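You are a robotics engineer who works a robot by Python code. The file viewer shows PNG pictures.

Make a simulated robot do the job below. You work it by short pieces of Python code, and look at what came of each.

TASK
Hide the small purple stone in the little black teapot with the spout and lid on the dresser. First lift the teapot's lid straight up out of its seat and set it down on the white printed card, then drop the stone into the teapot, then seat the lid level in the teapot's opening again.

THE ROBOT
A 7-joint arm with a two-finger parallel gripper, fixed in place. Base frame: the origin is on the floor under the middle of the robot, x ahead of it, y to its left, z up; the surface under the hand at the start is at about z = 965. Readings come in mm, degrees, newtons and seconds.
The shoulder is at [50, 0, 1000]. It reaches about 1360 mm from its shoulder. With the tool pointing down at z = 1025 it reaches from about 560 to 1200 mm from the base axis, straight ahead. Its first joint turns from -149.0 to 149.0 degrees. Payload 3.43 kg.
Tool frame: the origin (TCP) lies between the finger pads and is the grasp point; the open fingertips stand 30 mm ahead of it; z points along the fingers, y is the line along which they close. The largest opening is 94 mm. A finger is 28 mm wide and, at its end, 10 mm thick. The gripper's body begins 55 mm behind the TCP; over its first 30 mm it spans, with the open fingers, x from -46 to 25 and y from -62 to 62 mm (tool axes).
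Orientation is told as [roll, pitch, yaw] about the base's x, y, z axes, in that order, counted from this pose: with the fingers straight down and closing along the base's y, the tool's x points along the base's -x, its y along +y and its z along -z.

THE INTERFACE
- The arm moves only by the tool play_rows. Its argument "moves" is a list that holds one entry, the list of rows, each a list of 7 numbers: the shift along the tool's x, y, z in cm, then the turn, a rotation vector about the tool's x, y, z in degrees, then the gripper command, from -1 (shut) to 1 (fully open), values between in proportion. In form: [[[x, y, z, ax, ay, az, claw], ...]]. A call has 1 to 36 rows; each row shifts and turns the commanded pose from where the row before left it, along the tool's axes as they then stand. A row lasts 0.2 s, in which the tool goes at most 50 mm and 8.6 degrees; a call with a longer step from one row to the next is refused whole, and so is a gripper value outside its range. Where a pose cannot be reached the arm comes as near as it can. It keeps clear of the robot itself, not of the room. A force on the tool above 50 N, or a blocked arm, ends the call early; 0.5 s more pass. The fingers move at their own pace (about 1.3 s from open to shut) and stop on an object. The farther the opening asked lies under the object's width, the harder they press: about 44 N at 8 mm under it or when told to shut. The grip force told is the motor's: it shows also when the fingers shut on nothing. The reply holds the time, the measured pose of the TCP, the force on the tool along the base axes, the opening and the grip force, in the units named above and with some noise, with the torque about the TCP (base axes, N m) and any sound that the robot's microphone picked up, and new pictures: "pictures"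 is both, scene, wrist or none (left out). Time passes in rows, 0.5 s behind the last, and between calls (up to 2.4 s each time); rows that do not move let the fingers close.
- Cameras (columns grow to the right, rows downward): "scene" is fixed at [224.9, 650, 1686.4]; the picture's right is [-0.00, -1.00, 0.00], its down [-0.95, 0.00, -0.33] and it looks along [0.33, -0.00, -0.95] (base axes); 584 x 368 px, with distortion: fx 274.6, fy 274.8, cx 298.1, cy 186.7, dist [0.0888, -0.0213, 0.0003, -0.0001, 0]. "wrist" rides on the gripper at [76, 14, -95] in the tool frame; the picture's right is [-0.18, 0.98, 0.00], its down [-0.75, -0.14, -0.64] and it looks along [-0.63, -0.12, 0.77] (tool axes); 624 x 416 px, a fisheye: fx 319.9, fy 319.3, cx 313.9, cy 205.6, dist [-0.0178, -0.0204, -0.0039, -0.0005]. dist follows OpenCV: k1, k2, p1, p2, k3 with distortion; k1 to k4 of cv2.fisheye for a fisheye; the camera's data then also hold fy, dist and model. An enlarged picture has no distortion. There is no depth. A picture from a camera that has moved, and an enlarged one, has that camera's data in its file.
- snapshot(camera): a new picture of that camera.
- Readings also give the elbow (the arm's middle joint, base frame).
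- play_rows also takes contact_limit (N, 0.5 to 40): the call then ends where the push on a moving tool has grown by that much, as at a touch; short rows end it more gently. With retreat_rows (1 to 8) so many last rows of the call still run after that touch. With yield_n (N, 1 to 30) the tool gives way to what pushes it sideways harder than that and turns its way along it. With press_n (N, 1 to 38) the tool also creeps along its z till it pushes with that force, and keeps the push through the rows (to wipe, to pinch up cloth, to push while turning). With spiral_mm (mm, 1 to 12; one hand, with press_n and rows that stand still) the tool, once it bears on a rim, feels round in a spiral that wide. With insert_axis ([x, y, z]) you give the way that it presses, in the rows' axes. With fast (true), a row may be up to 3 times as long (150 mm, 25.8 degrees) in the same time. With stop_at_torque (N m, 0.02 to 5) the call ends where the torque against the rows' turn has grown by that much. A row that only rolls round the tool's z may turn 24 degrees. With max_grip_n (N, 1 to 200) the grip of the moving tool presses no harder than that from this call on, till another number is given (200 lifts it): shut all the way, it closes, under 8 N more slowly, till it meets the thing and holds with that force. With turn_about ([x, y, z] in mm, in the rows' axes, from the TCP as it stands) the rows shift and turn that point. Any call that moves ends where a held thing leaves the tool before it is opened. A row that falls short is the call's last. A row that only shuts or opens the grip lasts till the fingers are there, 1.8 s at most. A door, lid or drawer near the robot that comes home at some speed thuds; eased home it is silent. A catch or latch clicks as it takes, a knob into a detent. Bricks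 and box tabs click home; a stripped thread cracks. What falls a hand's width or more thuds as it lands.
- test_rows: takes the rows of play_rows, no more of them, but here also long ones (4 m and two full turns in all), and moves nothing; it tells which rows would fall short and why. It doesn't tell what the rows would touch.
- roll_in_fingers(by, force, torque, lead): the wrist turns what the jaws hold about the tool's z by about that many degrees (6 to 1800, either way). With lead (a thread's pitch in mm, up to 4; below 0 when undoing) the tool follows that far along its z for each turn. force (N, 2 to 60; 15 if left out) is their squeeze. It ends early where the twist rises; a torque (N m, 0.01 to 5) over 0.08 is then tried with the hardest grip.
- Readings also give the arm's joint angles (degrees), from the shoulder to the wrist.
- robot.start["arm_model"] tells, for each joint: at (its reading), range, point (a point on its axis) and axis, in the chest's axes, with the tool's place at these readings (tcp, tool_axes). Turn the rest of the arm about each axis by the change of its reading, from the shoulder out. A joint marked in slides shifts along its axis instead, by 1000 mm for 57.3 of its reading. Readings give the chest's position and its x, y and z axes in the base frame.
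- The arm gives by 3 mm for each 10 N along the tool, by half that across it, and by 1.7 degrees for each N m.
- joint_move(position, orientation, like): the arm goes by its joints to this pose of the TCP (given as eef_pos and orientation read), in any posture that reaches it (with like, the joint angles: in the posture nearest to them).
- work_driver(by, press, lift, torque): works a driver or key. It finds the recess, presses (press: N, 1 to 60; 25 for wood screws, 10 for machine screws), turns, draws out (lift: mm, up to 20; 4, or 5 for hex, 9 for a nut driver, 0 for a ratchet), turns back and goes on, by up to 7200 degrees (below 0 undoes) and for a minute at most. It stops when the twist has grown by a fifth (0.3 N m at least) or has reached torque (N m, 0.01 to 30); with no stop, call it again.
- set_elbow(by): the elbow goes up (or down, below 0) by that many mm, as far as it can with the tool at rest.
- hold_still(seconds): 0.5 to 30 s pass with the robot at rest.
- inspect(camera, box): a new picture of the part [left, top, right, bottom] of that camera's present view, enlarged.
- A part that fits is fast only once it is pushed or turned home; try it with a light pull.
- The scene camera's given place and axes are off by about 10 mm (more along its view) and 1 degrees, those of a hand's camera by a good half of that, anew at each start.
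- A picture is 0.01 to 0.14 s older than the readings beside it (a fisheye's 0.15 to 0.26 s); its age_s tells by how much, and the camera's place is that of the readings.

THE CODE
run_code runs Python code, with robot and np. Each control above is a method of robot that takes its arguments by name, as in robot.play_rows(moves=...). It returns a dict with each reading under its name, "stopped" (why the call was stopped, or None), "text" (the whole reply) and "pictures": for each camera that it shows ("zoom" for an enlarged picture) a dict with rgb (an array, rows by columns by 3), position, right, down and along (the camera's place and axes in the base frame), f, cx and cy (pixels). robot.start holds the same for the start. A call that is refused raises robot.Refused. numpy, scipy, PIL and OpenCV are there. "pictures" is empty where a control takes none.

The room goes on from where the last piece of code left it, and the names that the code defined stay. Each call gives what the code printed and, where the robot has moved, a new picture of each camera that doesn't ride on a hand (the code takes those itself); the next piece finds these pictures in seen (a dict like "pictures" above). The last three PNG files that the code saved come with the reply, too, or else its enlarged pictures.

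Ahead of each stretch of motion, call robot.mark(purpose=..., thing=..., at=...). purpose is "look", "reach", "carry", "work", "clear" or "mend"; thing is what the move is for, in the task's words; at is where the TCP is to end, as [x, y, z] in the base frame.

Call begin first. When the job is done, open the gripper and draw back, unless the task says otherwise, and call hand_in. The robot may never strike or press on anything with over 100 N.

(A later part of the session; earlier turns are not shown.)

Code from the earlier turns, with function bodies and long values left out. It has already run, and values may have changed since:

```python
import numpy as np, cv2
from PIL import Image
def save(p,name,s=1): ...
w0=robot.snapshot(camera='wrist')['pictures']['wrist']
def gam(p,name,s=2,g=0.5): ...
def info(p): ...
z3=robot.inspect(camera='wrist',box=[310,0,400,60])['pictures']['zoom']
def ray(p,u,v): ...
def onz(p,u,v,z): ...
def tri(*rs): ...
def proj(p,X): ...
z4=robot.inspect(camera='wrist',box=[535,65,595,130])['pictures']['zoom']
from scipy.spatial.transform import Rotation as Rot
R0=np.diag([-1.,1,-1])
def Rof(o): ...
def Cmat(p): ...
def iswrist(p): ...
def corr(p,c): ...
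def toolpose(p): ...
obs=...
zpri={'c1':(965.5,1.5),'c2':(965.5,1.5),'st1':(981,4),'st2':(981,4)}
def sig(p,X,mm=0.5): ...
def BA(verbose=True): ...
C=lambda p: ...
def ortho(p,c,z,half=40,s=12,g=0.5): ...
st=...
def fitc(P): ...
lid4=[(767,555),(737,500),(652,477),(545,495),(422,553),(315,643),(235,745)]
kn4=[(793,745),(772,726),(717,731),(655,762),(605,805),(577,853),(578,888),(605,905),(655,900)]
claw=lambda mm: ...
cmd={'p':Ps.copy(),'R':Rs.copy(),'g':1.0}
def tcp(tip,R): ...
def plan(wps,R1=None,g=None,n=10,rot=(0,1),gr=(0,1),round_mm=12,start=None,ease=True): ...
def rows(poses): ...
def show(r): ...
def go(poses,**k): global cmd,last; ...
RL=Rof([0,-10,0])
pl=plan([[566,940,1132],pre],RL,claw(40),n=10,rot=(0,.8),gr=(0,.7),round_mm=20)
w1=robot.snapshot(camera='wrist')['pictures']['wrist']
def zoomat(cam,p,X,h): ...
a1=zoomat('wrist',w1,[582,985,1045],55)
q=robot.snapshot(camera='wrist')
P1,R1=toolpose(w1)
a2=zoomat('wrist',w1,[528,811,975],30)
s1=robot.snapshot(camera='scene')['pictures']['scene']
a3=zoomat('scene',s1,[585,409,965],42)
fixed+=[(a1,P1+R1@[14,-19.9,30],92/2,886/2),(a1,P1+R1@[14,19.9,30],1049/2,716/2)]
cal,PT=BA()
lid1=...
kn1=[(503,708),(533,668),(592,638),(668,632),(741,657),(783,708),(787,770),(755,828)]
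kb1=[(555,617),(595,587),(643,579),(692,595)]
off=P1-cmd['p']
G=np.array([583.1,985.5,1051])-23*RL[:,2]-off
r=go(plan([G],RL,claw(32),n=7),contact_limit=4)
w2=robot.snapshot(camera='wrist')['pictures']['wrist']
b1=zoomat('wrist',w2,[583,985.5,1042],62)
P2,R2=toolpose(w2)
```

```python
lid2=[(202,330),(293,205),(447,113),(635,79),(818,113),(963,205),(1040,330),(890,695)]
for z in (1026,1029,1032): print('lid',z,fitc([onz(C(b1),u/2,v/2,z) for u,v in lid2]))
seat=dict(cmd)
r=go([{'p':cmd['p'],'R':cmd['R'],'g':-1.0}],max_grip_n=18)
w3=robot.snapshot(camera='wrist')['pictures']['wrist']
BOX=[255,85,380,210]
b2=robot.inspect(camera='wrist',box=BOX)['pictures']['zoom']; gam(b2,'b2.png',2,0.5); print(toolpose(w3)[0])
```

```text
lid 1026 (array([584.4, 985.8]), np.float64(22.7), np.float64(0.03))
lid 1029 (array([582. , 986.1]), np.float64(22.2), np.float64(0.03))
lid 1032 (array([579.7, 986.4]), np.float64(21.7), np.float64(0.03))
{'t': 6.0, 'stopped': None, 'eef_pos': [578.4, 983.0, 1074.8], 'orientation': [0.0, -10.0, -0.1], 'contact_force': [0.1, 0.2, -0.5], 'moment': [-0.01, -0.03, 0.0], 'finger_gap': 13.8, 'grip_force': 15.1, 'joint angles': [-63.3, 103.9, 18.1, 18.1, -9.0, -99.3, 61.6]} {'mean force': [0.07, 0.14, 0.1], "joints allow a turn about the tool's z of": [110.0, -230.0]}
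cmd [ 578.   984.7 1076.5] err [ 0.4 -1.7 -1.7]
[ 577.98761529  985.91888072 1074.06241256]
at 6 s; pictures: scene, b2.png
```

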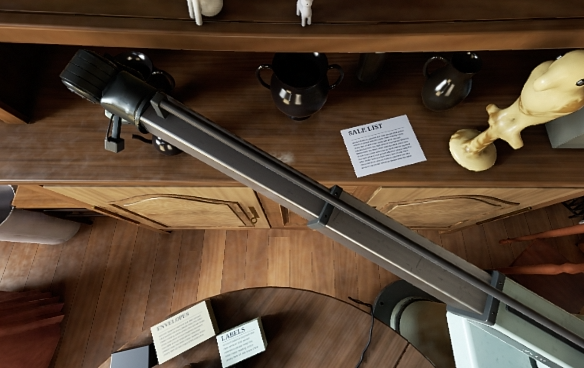

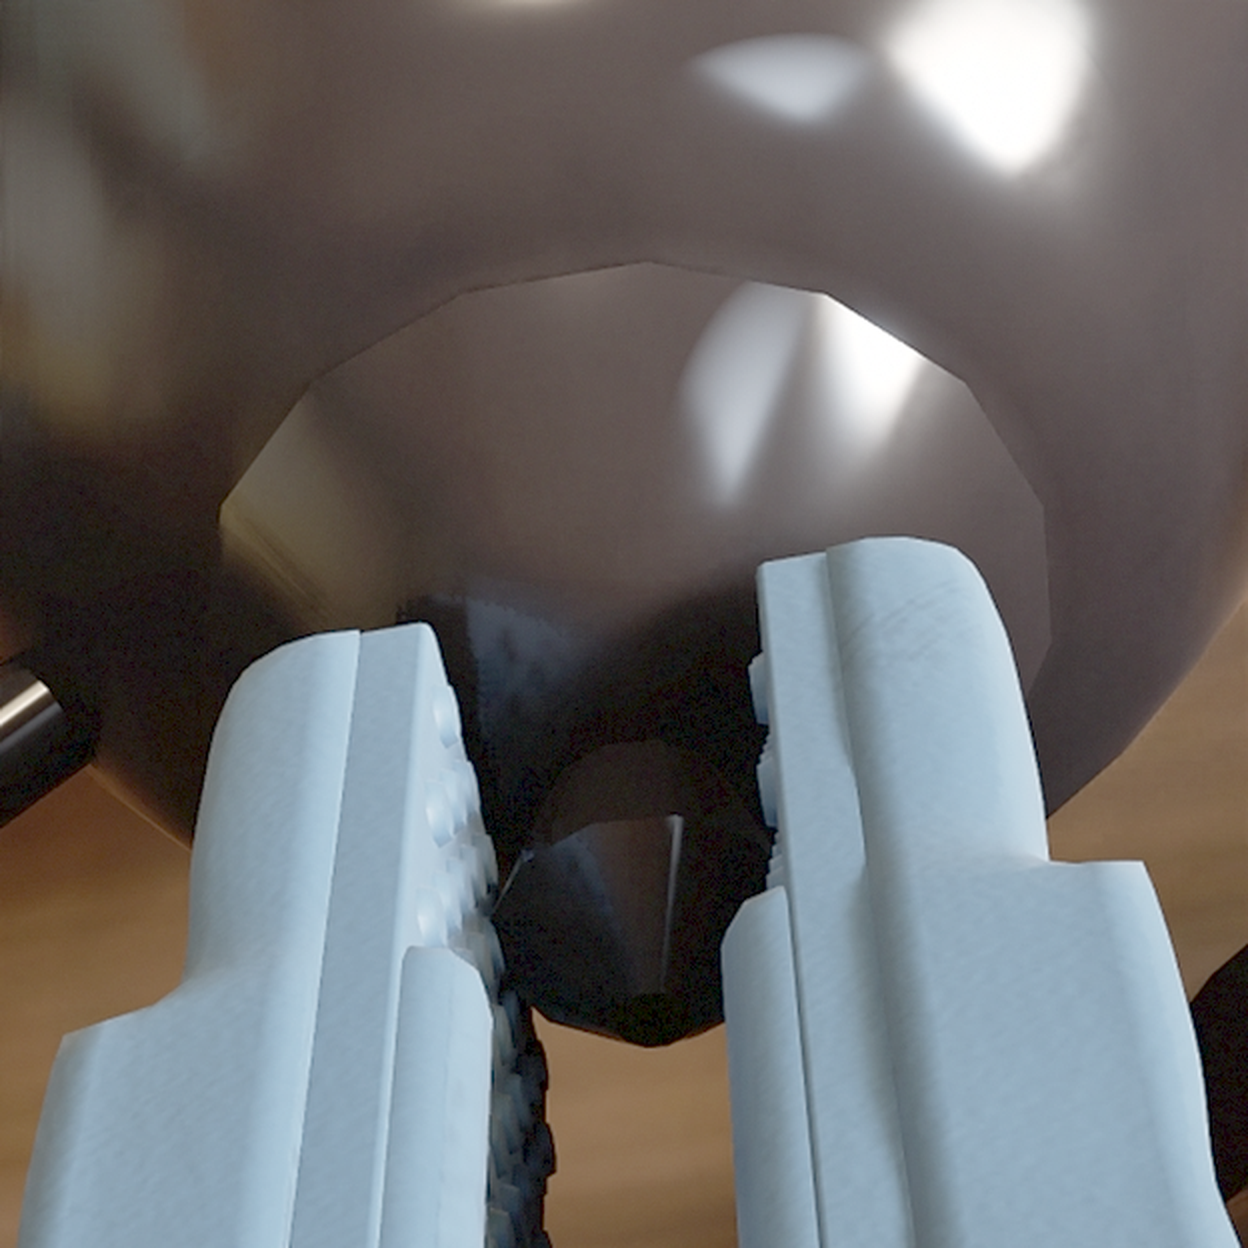

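```python
robot.mark(purpose='carry',thing="teapot's lid",at=[572,420,1018])
r=go(plan([cmd['p']+[0,0,45]],n=7))
w4=robot.snapshot(camera='wrist')['pictures']['wrist']; gam(w4,'w4.png',2,0.6)
b3=robot.inspect(camera='wrist',box=BOX)['pictures']['zoom']; gam(b3,'b3.png',2,0.5); print(toolpose(w4)[0])
b4=zoomat('wrist',w4,[583,985.5,1029],55); gam(b4,'b4.png',2,0.5)
```

```text
{'t': 7.7, 'stopped': None, 'eef_pos': [579.0, 983.4, 1121.1], 'orientation': [0.0, -10.0, -0.1], 'contact_force': [-0.3, 0.8, -0.4], 'moment': [0.0, -0.02, -0.01], 'finger_gap': 13.8, 'grip_force': 15.1, 'joint angles': [-63.3, 106.1, 18.5, 18.5, -9.1, -101.4, 61.2]} {"joints allow a turn about the tool's z of": [110.0, -230.0]}
cmd [ 578.   984.7 1121.5] err [ 1.  -1.3 -0.4]
[ 579.3427205   986.2414197  1118.63706783]
at 8 s; pictures: scene, w4.png, b3.png, b4.png
```

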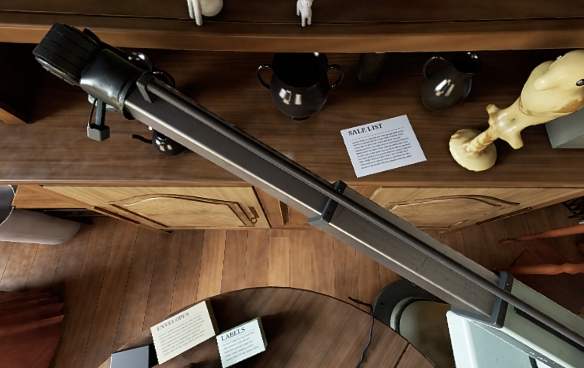

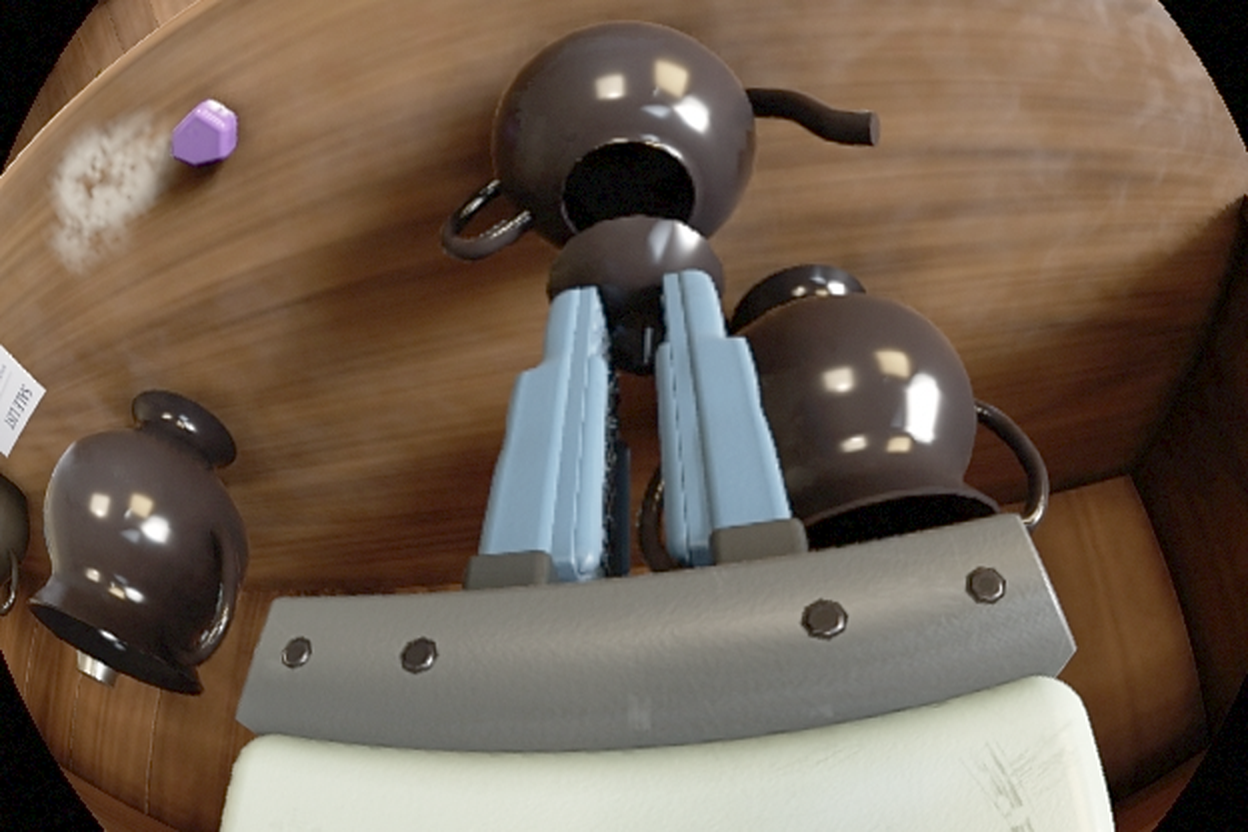

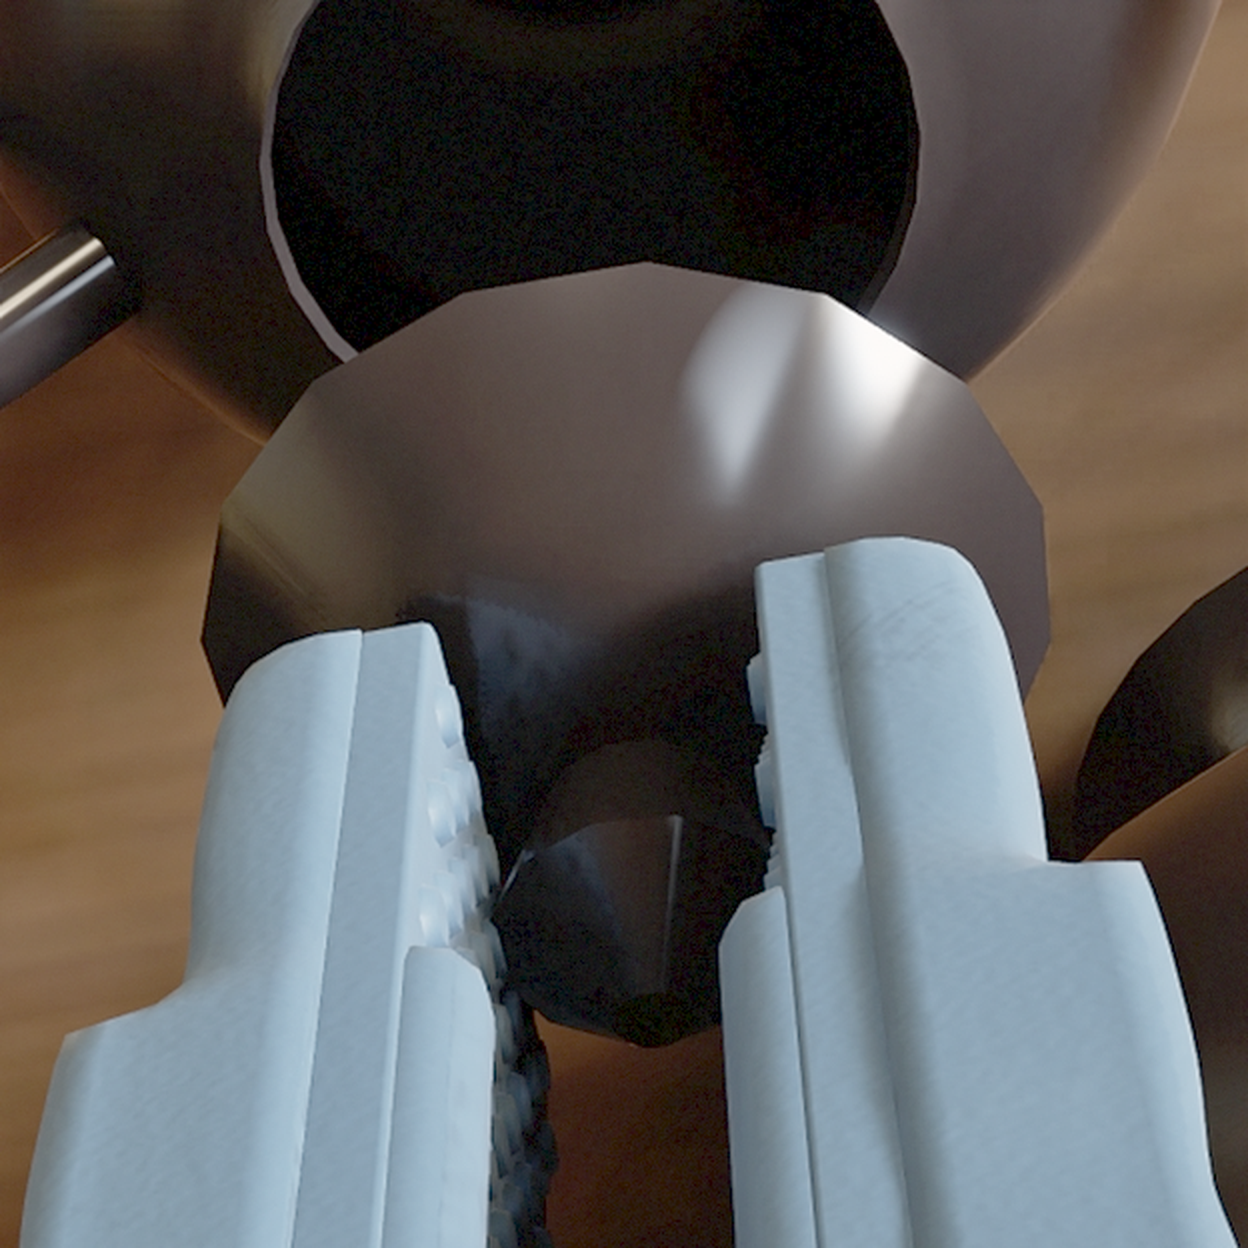

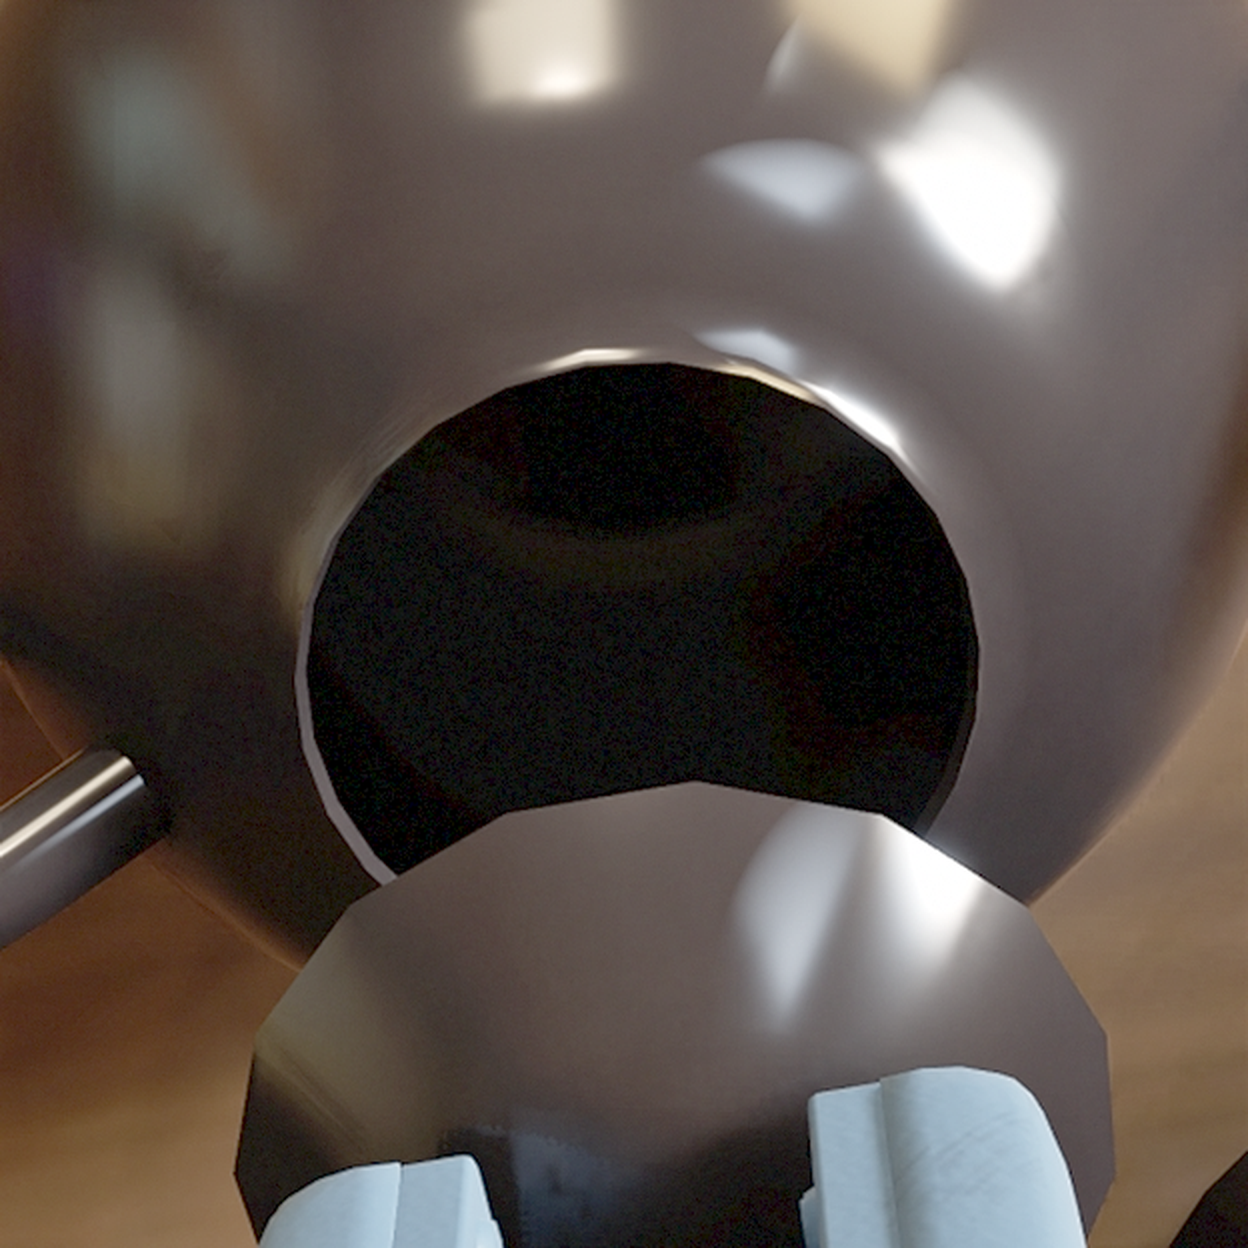

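```python
op=[(307,670),(315,600),(340,533),(383,472),(437,425),(505,388),(585,364),(668,363),(750,378),(826,410),(890,455),(937,515),(965,580),(972,660),(962,730),(335,815),(313,745)]
for z in (1026,1027,1028,1029): print('open',z,fitc([onz(C(b4),u/2,v/2,z) for u,v in op]))
cc=np.array([onz(C(a3),u/2,v/2,965.5) for u,v in [(226,250),(798,118),(976,516),(376,667)]]); print(cc.round(),cc.mean(0))
pl=plan([[566,900,1120],[562,560,1085],[572,420,1066],[572,420,1038]],n=22,round_mm=14)
print(np.abs(np.array(rows(pl)[0])).max(0), robot.test_rows(moves=rows(pl))['text'])
r=go(pl)
w5=robot.snapshot(camera='wrist')['pictures']['wrist']; gam(w5,'w5.png',2,0.8); print(toolpose(w5)[0])
s2=robot.snapshot(camera='scene')['pictures']['scene']
c1=zoomat('scene',s2,[576,420,990],22); gam(c1,'c1.png',2,0.6)
c2=robot.inspect(camera='scene',box=[128,112,204,162])['pictures']['zoom']; gam(c2,'c2.png')
```

```text
open 1026 (array([585.8, 985.6]), np.float64(20.4), np.float64(0.15))
open 1027 (array([585.2, 985.7]), np.float64(20.3), np.float64(0.15))
open 1028 (array([584.7, 985.8]), np.float64(20.2), np.float64(0.15))
open 1029 (array([584.1, 985.8]), np.float64(20.0), np.float64(0.15))
[[629. 525. 966.]
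 [680. 335. 966.]
 [537. 296. 966.]
 [486. 487. 966.]] [583.14443696 410.77954348 965.5       ]
[3.42171427e-01 4.03749298e+00 1.13716509e+00 1.21579905e-48
 0.00000000e+00 1.06368634e-49 1.00000000e+00] every row is in reach
{'t': 12.3, 'stopped': None, 'eef_pos': [571.4, 418.7, 1038.9], 'orientation': [-0.3, -10.1, 0.0], 'contact_force': [0.0, 0.3, -0.9], 'moment': [0.0, -0.04, 0.02], 'finger_gap': 13.8, 'grip_force': 15.0, 'joint angles': [-40.8, 110.1, 5.3, 5.3, -6.9, -102.7, 38.9]} {"joints allow a turn about the tool's z of": [130.0, -210.0]}
cmd [ 572.  420. 1038.] err [-0.6 -1.3  0.9]
[ 571.69094372  421.13916633 1037.60804783]
at 12 s; pictures: scene, w5.png, c1.png, c2.png
```

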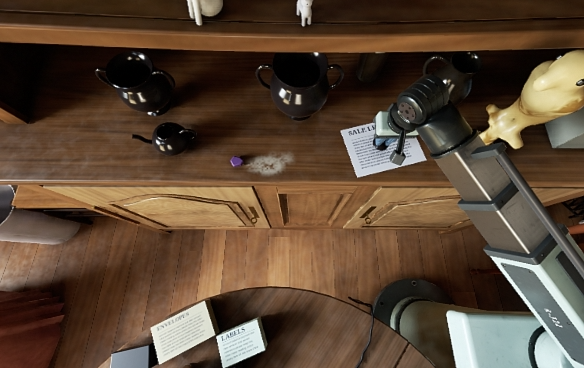

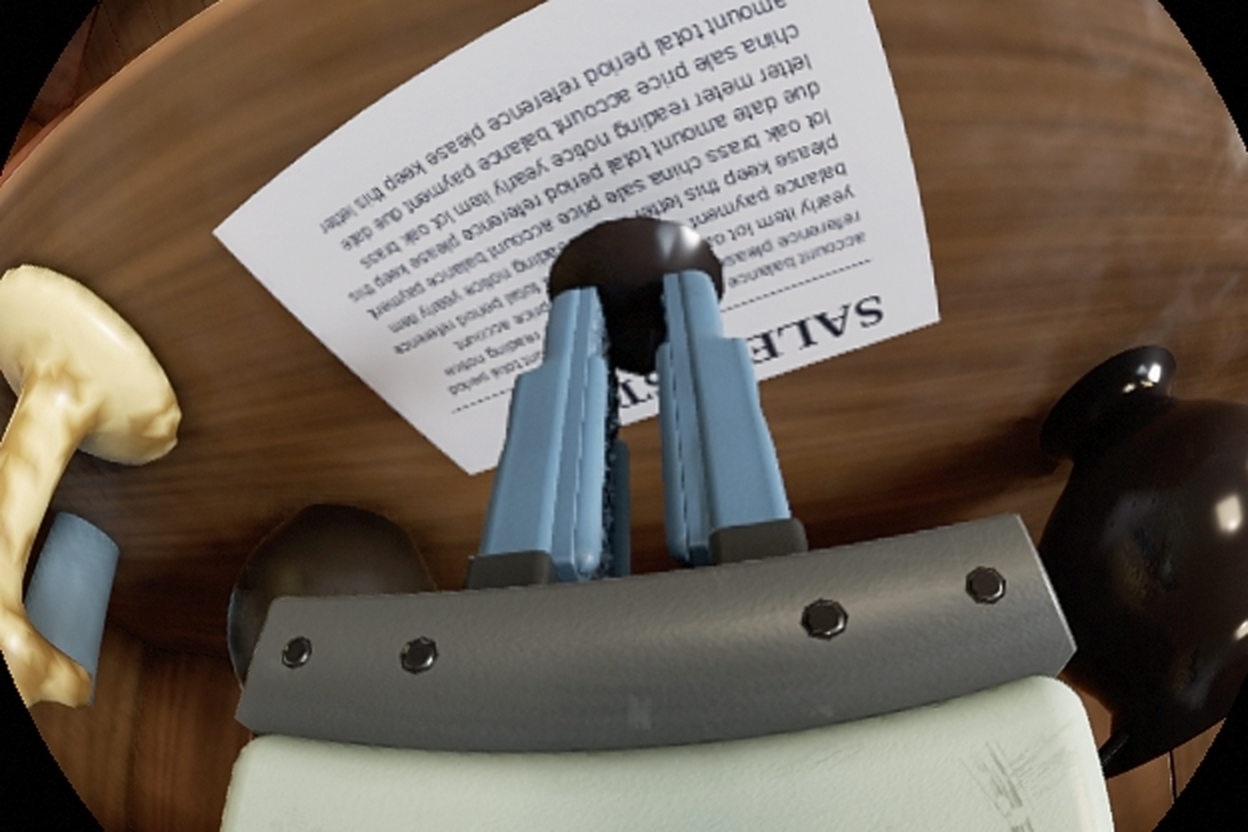

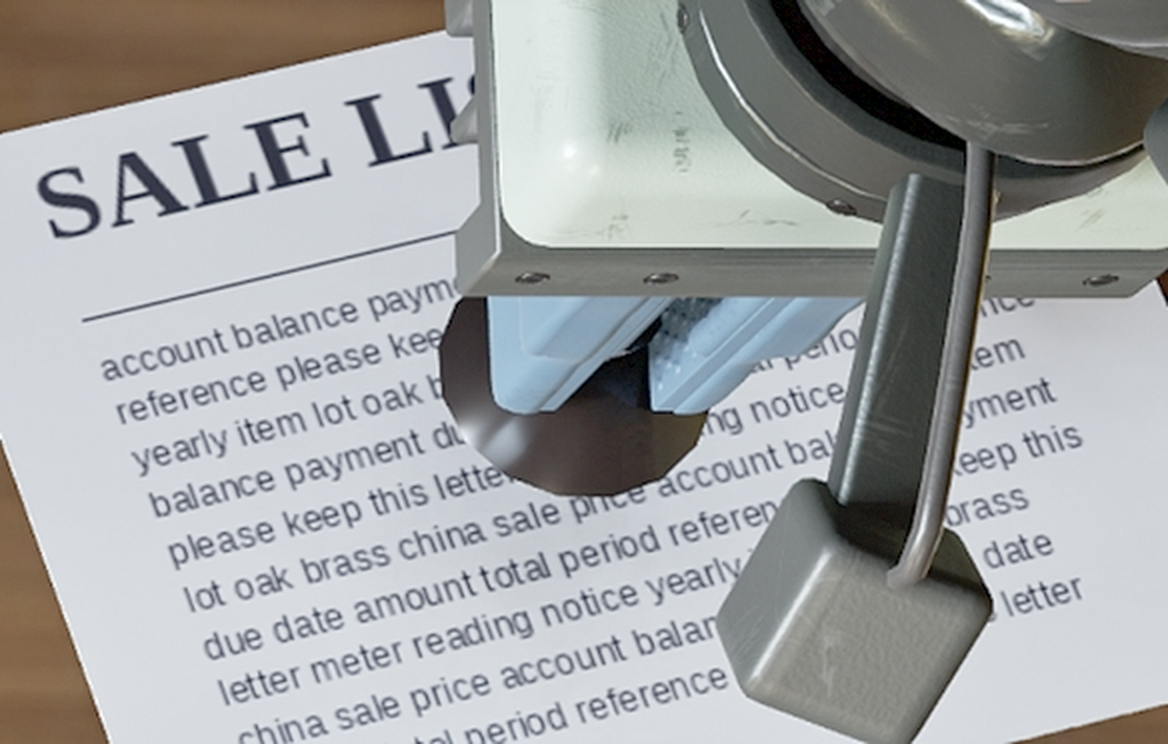

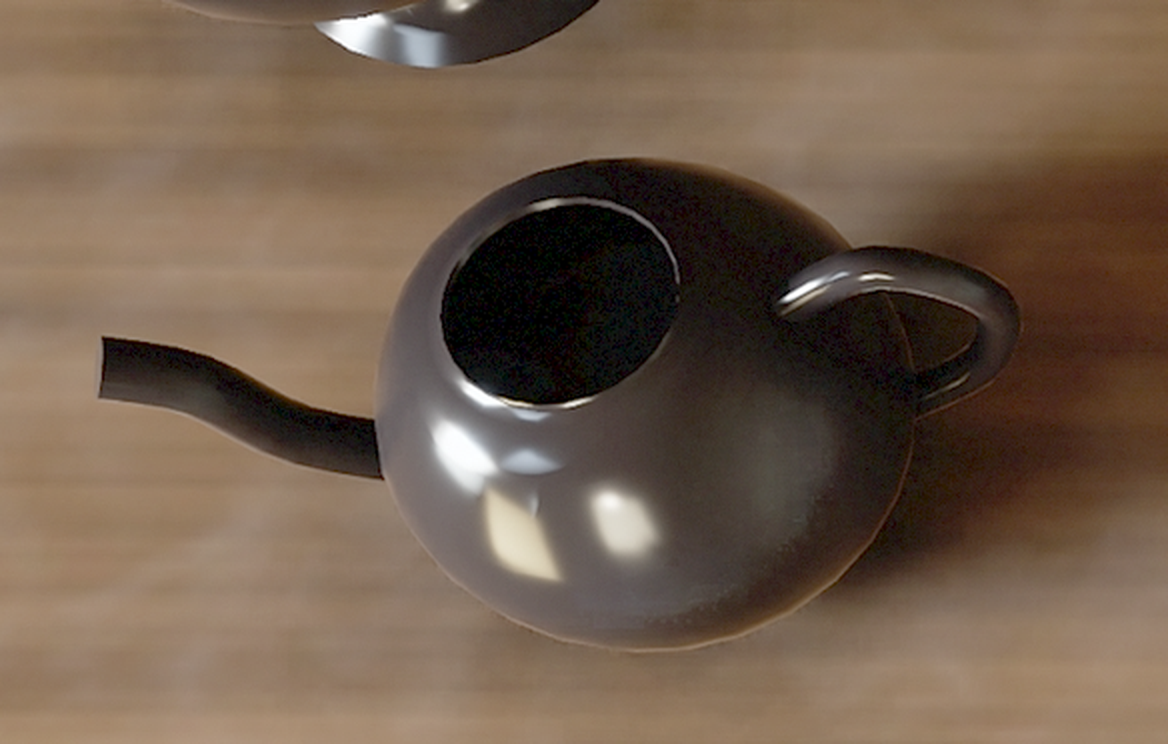

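```python
obs['c1']+=[(w5,471/2,475/2)]; obs['c2']+=[(w5,213/2,233/2)]
obs['c3']=[(a3,113,125),(w0,117,185),(w5,940/2,320/2)]; zpri['c3']=(965.5,1.5)
cal,PT=BA()
p0=cmd['p'].copy()
dz=np.cumsum([2,4,4,3,2]+[1.2]*13)
r=go([{'p':p0-[0,0,d],'R':RL,'g':-1.0} for d in dz],contact_limit=2.5)
print(r['text'])
w6=robot.snapshot(camera='wrist')['pictures']['wrist']; print(toolpose(w6)[0])
b5=robot.inspect(camera='wrist',box=BOX)['pictures']['zoom']; gam(b5,'b5.png',2,0.5)
```

```text
cost 19.302304303865053 cal [-1.06 -3.14 -2.41 -0.04 -0.07  0.26 -1.77  8.21 17.59 -0.44  0.42 -0.48]
knob [ 582.3  985.6 1057.8] [1.  0.5 1.1]
spout [ 567.  1060.3 1034.2] [1.5 1.2 2.1]
c1 [682.2 331.6 964.8] [1.8 1.2 1.2]
c2 [539.9 292.7 964.6] [1.1 1.5 1.3]
st1 [539.6 819.1 980.5] [1.2 0.7 2.6]
st2 [518.  818.  977.7] [1.1 0.6 2.4]
c3 [631.6 522.5 963.9] [1.1 0.7 1. ]
{'t': 16.0, 'stopped': "stopped in row 16: the force on the tool changed by as much as was asked; the commanded pose now lies on the row's line, as far along as the tool got", 'eef_pos': [571.7, 418.7, 1014.7], 'orientation': [-0.3, -10.1, 0.0], 'contact_force': [-0.9, -0.1, -0.2], 'moment': [0.01, -0.05, -0.01], 'finger_gap': 13.8, 'grip_force': 15.2, 'joint angles': [-40.7, 108.1, 5.1, 5.1, -6.8, -100.7, 39.1]} {"joints allow a turn about the tool's z of": [130.0, -210.0], 'stopped in row 16': "the force on the tool changed by as much as was asked; the commanded pose now lies on the row's line, as far along as the tool got"}
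cmd [ 572.   420.  1007.4] err [-0.3 -1.3  7.3]
t: 16.0
eef_pos: [571.7, 418.7, 1014.7]
orientation: [-0.3, -10.1, 0.0]
contact_force: [-0.9, -0.1, -0.2]
moment: [0.01, -0.05, -0.01]
finger_gap: 13.8
grip_force: 15.2
joint angles: [-40.7, 108.1, 5.1, 5.1, -6.8, -100.7, 39.1]
elbow: [465.8, 357.0, 1177.2]
joints allow a turn about the tool's z of: [130.0, -210.0]
chest position: [0.1, 0.0, 999.8]
chest axes: [[1.0, 0.0, 0.0], [0.0, 1.0, 0.0], [0.0, 0.0, 1.0]]
stopped in row 16: the force on the tool changed by as much as was asked; the commanded pose now lies on the row's line, as far along as the tool got
[ 571.02582067  421.01312439 1012.5841247 ]
at 16 s; pictures: scene, b5.png
```

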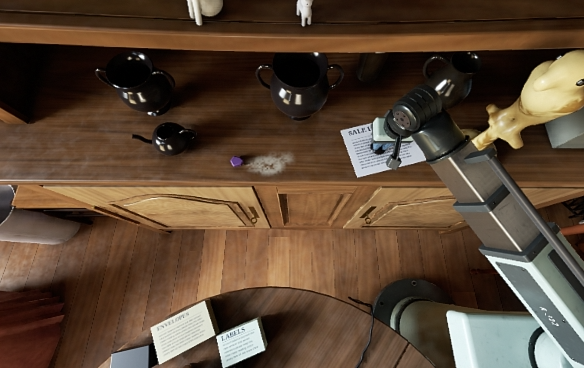

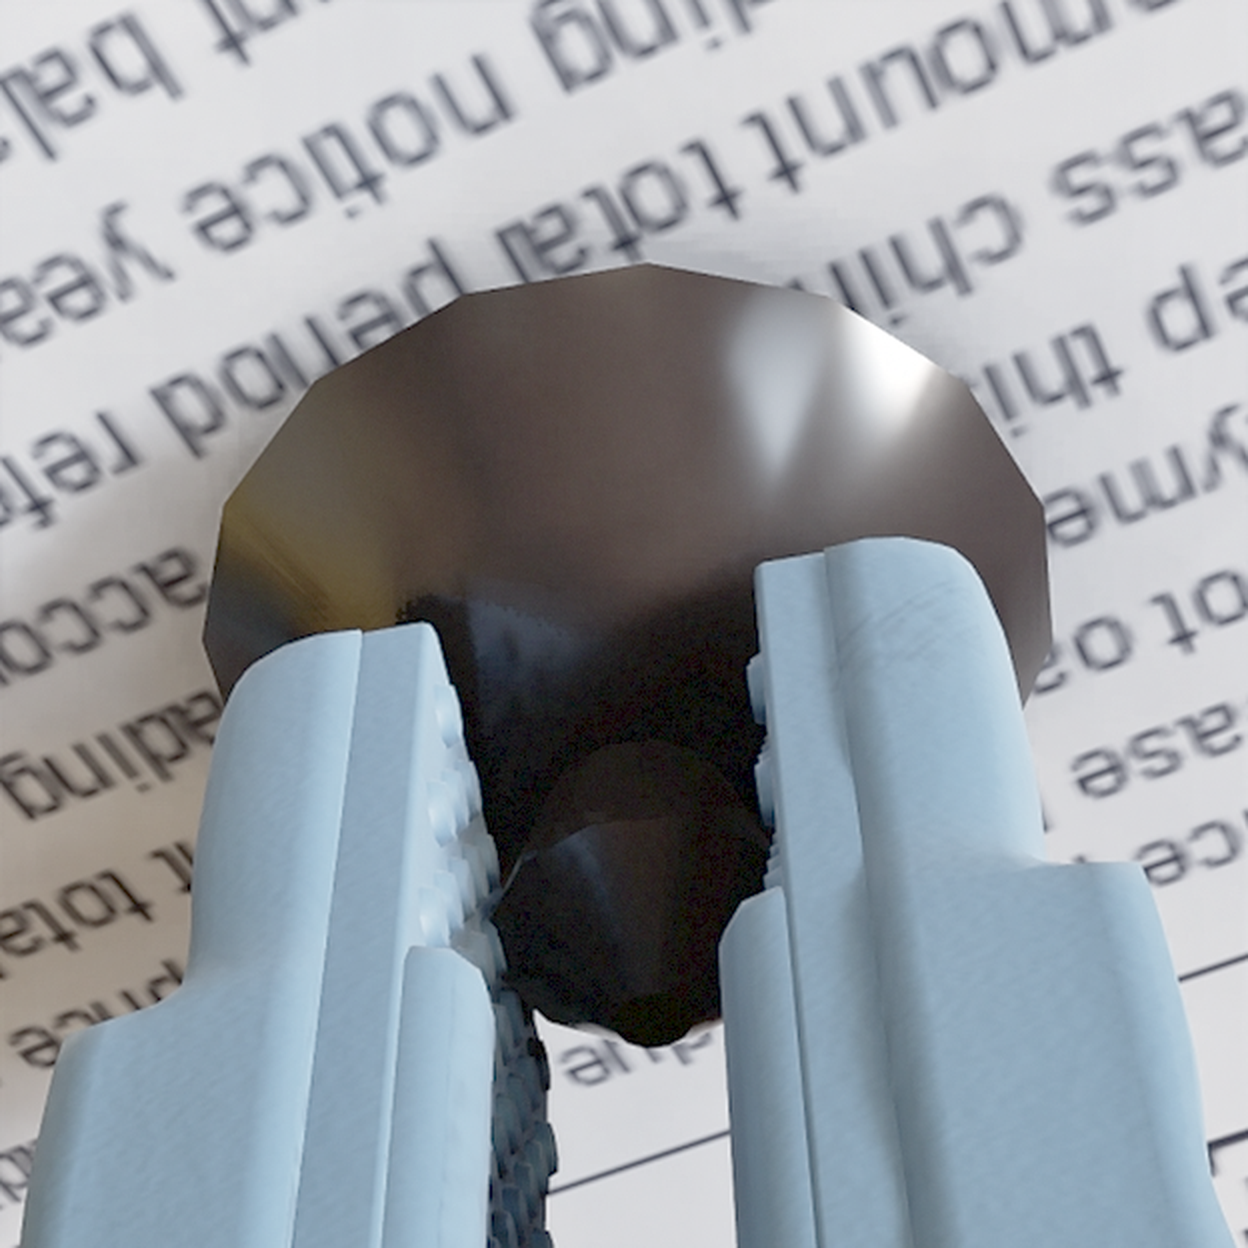

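```python
cmd={'p':np.array([572,420,1013.5]),'R':RL,'g':-1.0}; cardpose=dict(cmd)
SP=np.array([onz(C(z3),u/2,v/2,974) for u,v in st])
(cx,cy),rr=cv2.minEnclosingCircle(SP[:,:2].astype(np.float32)); print(cx,cy,rr)
RS=Rof([0,-10,-39])
robot.mark(purpose='clear',thing="teapot's lid",at=[572,420,1043.5])
o={'p':cmd['p'],'R':RL,'g':claw(34)}
r=go([o]+plan([cmd['p']+[0,0,30]],n=3,start=o))
w7=robot.snapshot(camera='wrist')['pictures']['wrist']
d1=zoomat('wrist',w7,[575,421,980],60); gam(d1,'d1.png',1.5,0.5)
robot.mark(purpose='reach',thing="small purple stone",at=tcp([cx,cy,969.5],RS).round(1).tolist())
pl=plan([[550,620,1055],tcp([cx,cy,1003],RS)],RS,claw(54),n=14,rot=(0.05,.85),gr=(.2,.7),round_mm=60)
print(np.abs(np.array(rows(pl)[0])).max(0), robot.test_rows(moves=rows(pl))['text'])
r=go(pl)
w8=robot.snapshot(camera='wrist')['pictures']['wrist']; gam(w8,'w8.png',2,0.8); print(toolpose(w8)[0])
d2=zoomat('wrist',w8,[cx,cy,975],55); gam(d2,'d2.png',2,0.8)
```

```text
529.105712890625 811.1112060546875 17.946863174438477
{'t': 17.6, 'stopped': None, 'eef_pos': [572.5, 418.1, 1043.4], 'orientation': [-0.3, -10.1, 0.0], 'contact_force': [0.1, 0.5, -0.6], 'moment': [0.0, 0.02, -0.02], 'finger_gap': 33.8, 'grip_force': 0.1, 'joint angles': [-40.6, 110.5, 5.3, 5.3, -6.9, -103.0, 38.7]} {"joints allow a turn about the tool's z of": [130.0, -210.0]}
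cmd [ 572.   420.  1043.5] err [ 0.5 -1.9 -0.1]
[2.39706888e+00 3.84635631e+00 3.62301024e-01 9.03434565e-01
 2.37924194e-15 5.12363203e+00 2.76595745e-01] every row is in reach
{'t': 20.7, 'stopped': None, 'eef_pos': [525.1, 813.2, 1030.5], 'orientation': [-0.4, -9.9, -38.7], 'contact_force': [-0.5, -0.3, -0.8], 'moment': [0.0, 0.0, 0.0], 'finger_gap': 54.4, 'grip_force': 0.0, 'joint angles': [-61.8, 103.5, 13.7, 13.7, -10.0, -105.5, 98.0]} {"joints allow a turn about the tool's z of": [70.0, -270.0]}
cmd [ 525.1  814.4 1032.5] err [ 0.  -1.2 -2. ]
[ 526.08747766  815.20506135 1030.35709279]
at 21 s; pictures: scene, d1.png, w8.png, d2.png
```

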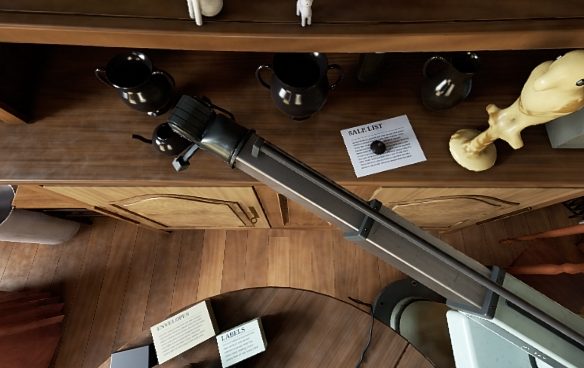

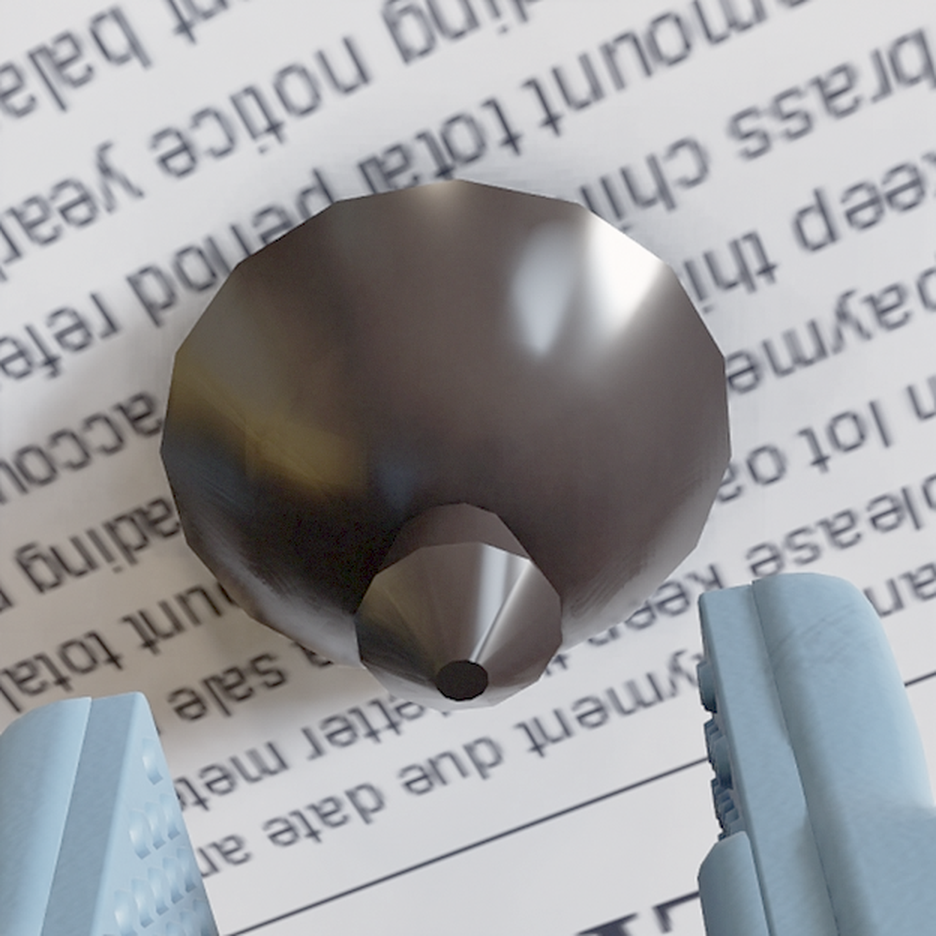

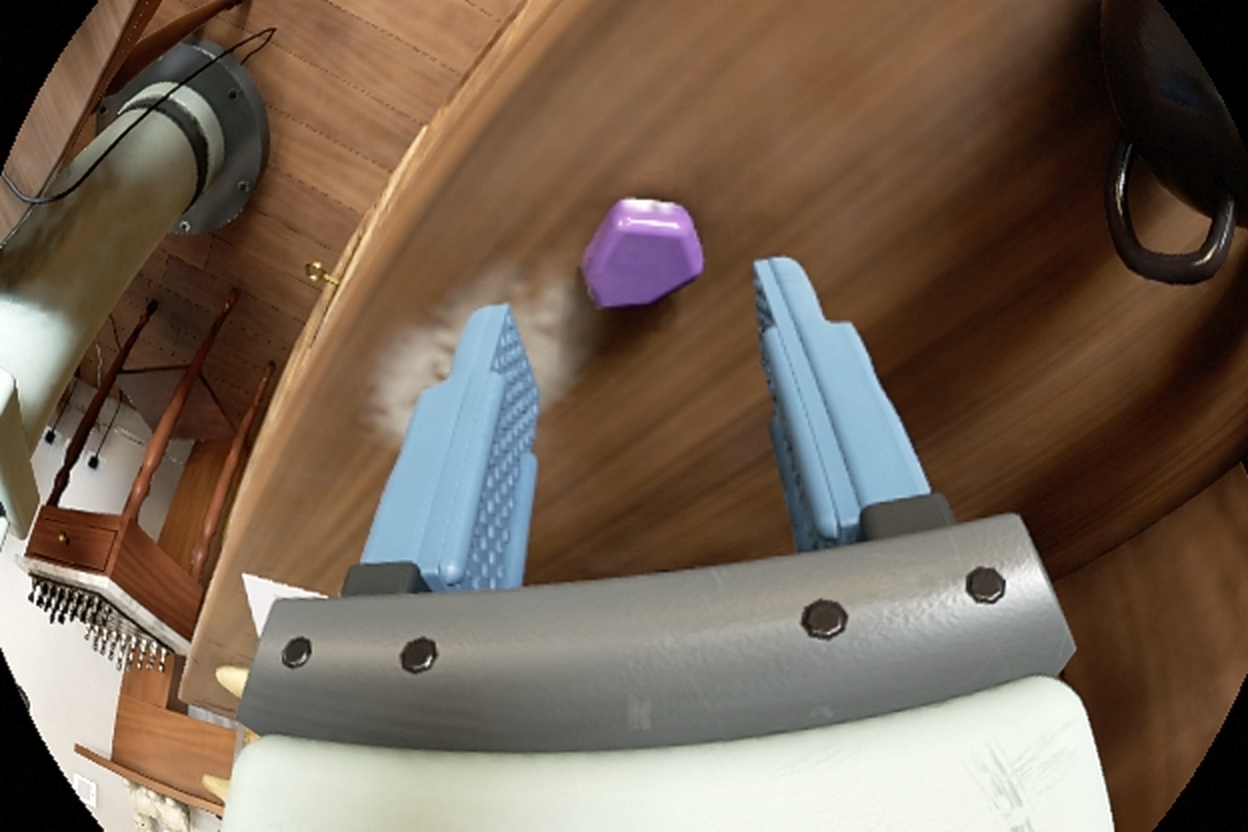

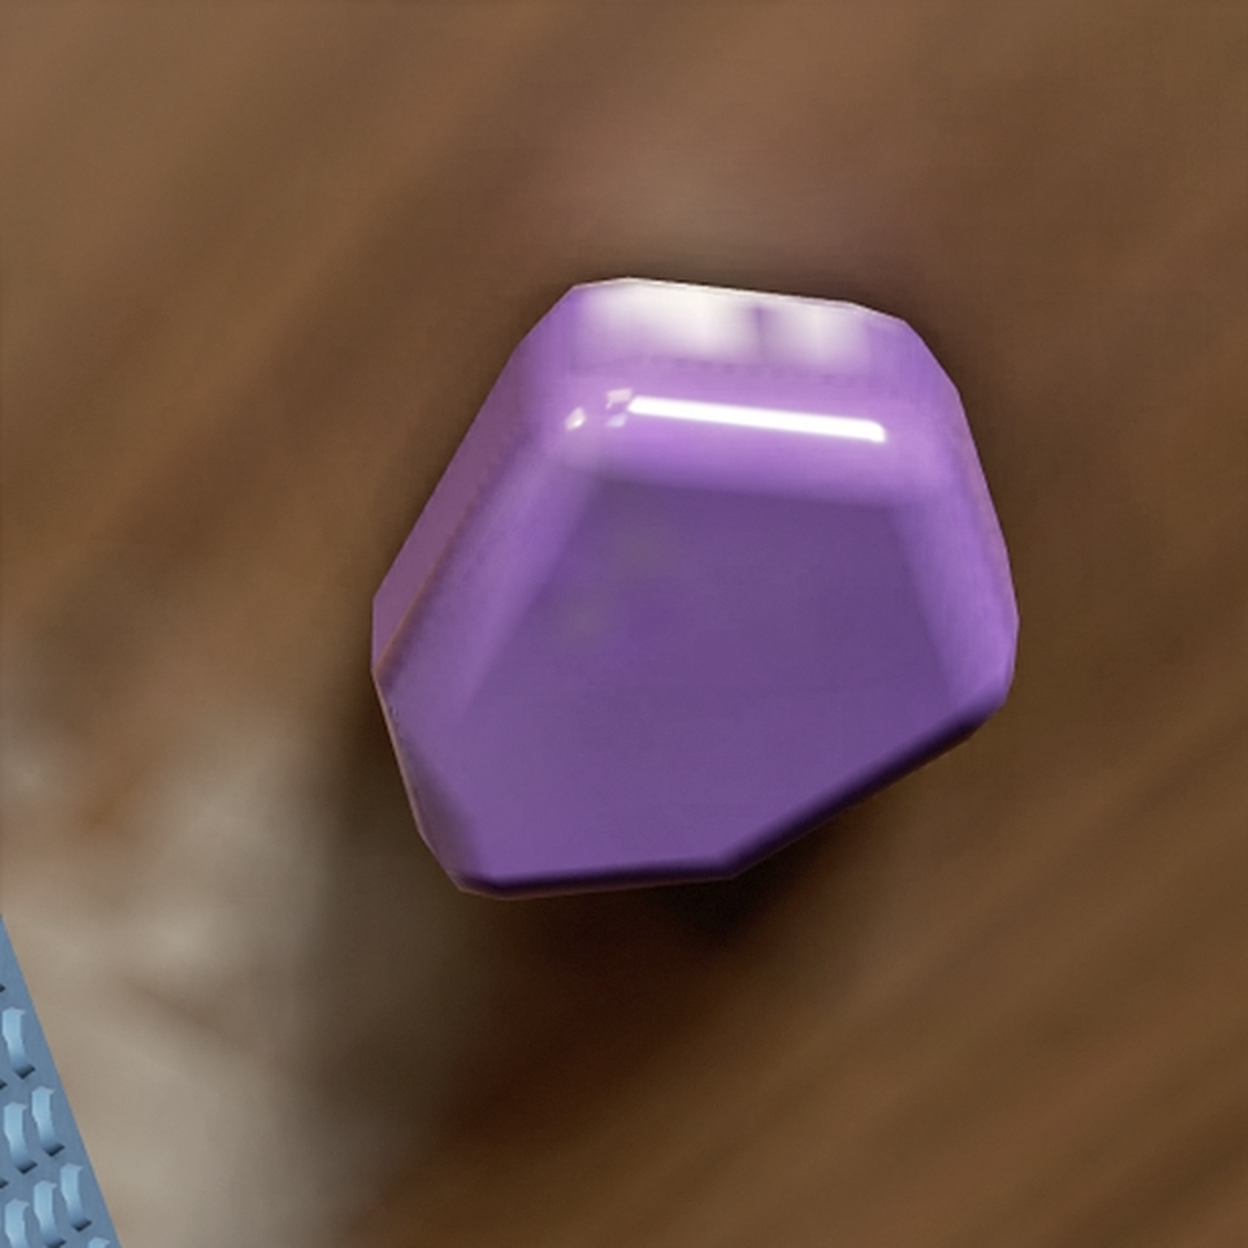

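```python
Rr=lambda p,u,v,s=2: ray(C(p),u/s,v/s)
print('edge top',tri(Rr(d2,372,668),Rr(z3,340,513),Rr(a2,440,478,1.5)))
print('edge bot',tri(Rr(d2,373,600),Rr(z3,335,500),Rr(a2,441,465,1.5)))
for a,b in zip([(600,480),(895,505),(950,700),(725,850),(480,865)],[(640,450),(778,655),(692,862),(450,858),(305,735)]): print(tri(Rr(d2,*a),Rr(z3,*b)))
P8,R8=toolpose(w8)
print(((SP-[cx,cy,0])@R8[:,1]).round(1)); n=np.array([np.sin(np.radians(39)),np.cos(np.radians(39)),0]); t=np.array([n[1],-n[0],0])
print(((SP-[cx,cy,0])@n).round(1),((SP-[cx,cy,0])@t).round(1))
def overlay(p,polys,name,s=2,g=0.7):
    a=(255*(np.array(p['rgb'])/255.)**g).astype(np.uint8); a=cv2.resize(a,None,fx=s,fy=s,interpolation=cv2.INTER_CUBIC)
    for X,col in polys: cv2.polylines(a,[(proj(C(p),X)*s).round().astype(np.int32)],True,col,1,cv2.LINE_AA)
    Image.fromarray(a).save(name)
overlay(d2,[(SP,(0,255,0)),(SP-[0,0,6],(255,255,0))],'ov.png')
```

```text
edge top (array([520.3, 801.1, 972. ]), [0.6, 1.8, 1.4])
edge bot (array([519.6, 801.3, 969.2]), [0.9, 1.6, 1.5])
(array([519.1, 818.7, 977.7]), [1.1, 1.1])
(array([530.8, 826.1, 977.1]), [1.1, 1.1])
(array([540.6, 820.1, 977.5]), [0.9, 0.9])
(array([538.1, 805.7, 977.1]), [1.5, 1.5])
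(array([529.4, 797.4, 977.5]), [0.9, 0.9])
[ -8.4 -11.1 -20.8 -21.  -19.5 -16.7  -4.4   8.9  11.1  11.5  10.1   8.7
   6.1  -3.6]
[ -3.1  -5.8 -15.4 -15.6 -14.1 -11.2   1.1  14.4  16.6  17.   15.4  14.1
  11.5   1.7] [-16.3 -14.4  -2.4   7.8  11.1  12.7  13.7   6.7   4.7   1.7  -8.  -11.1
 -12.9 -16.3]
at 21 s; pictures: ov.png
```

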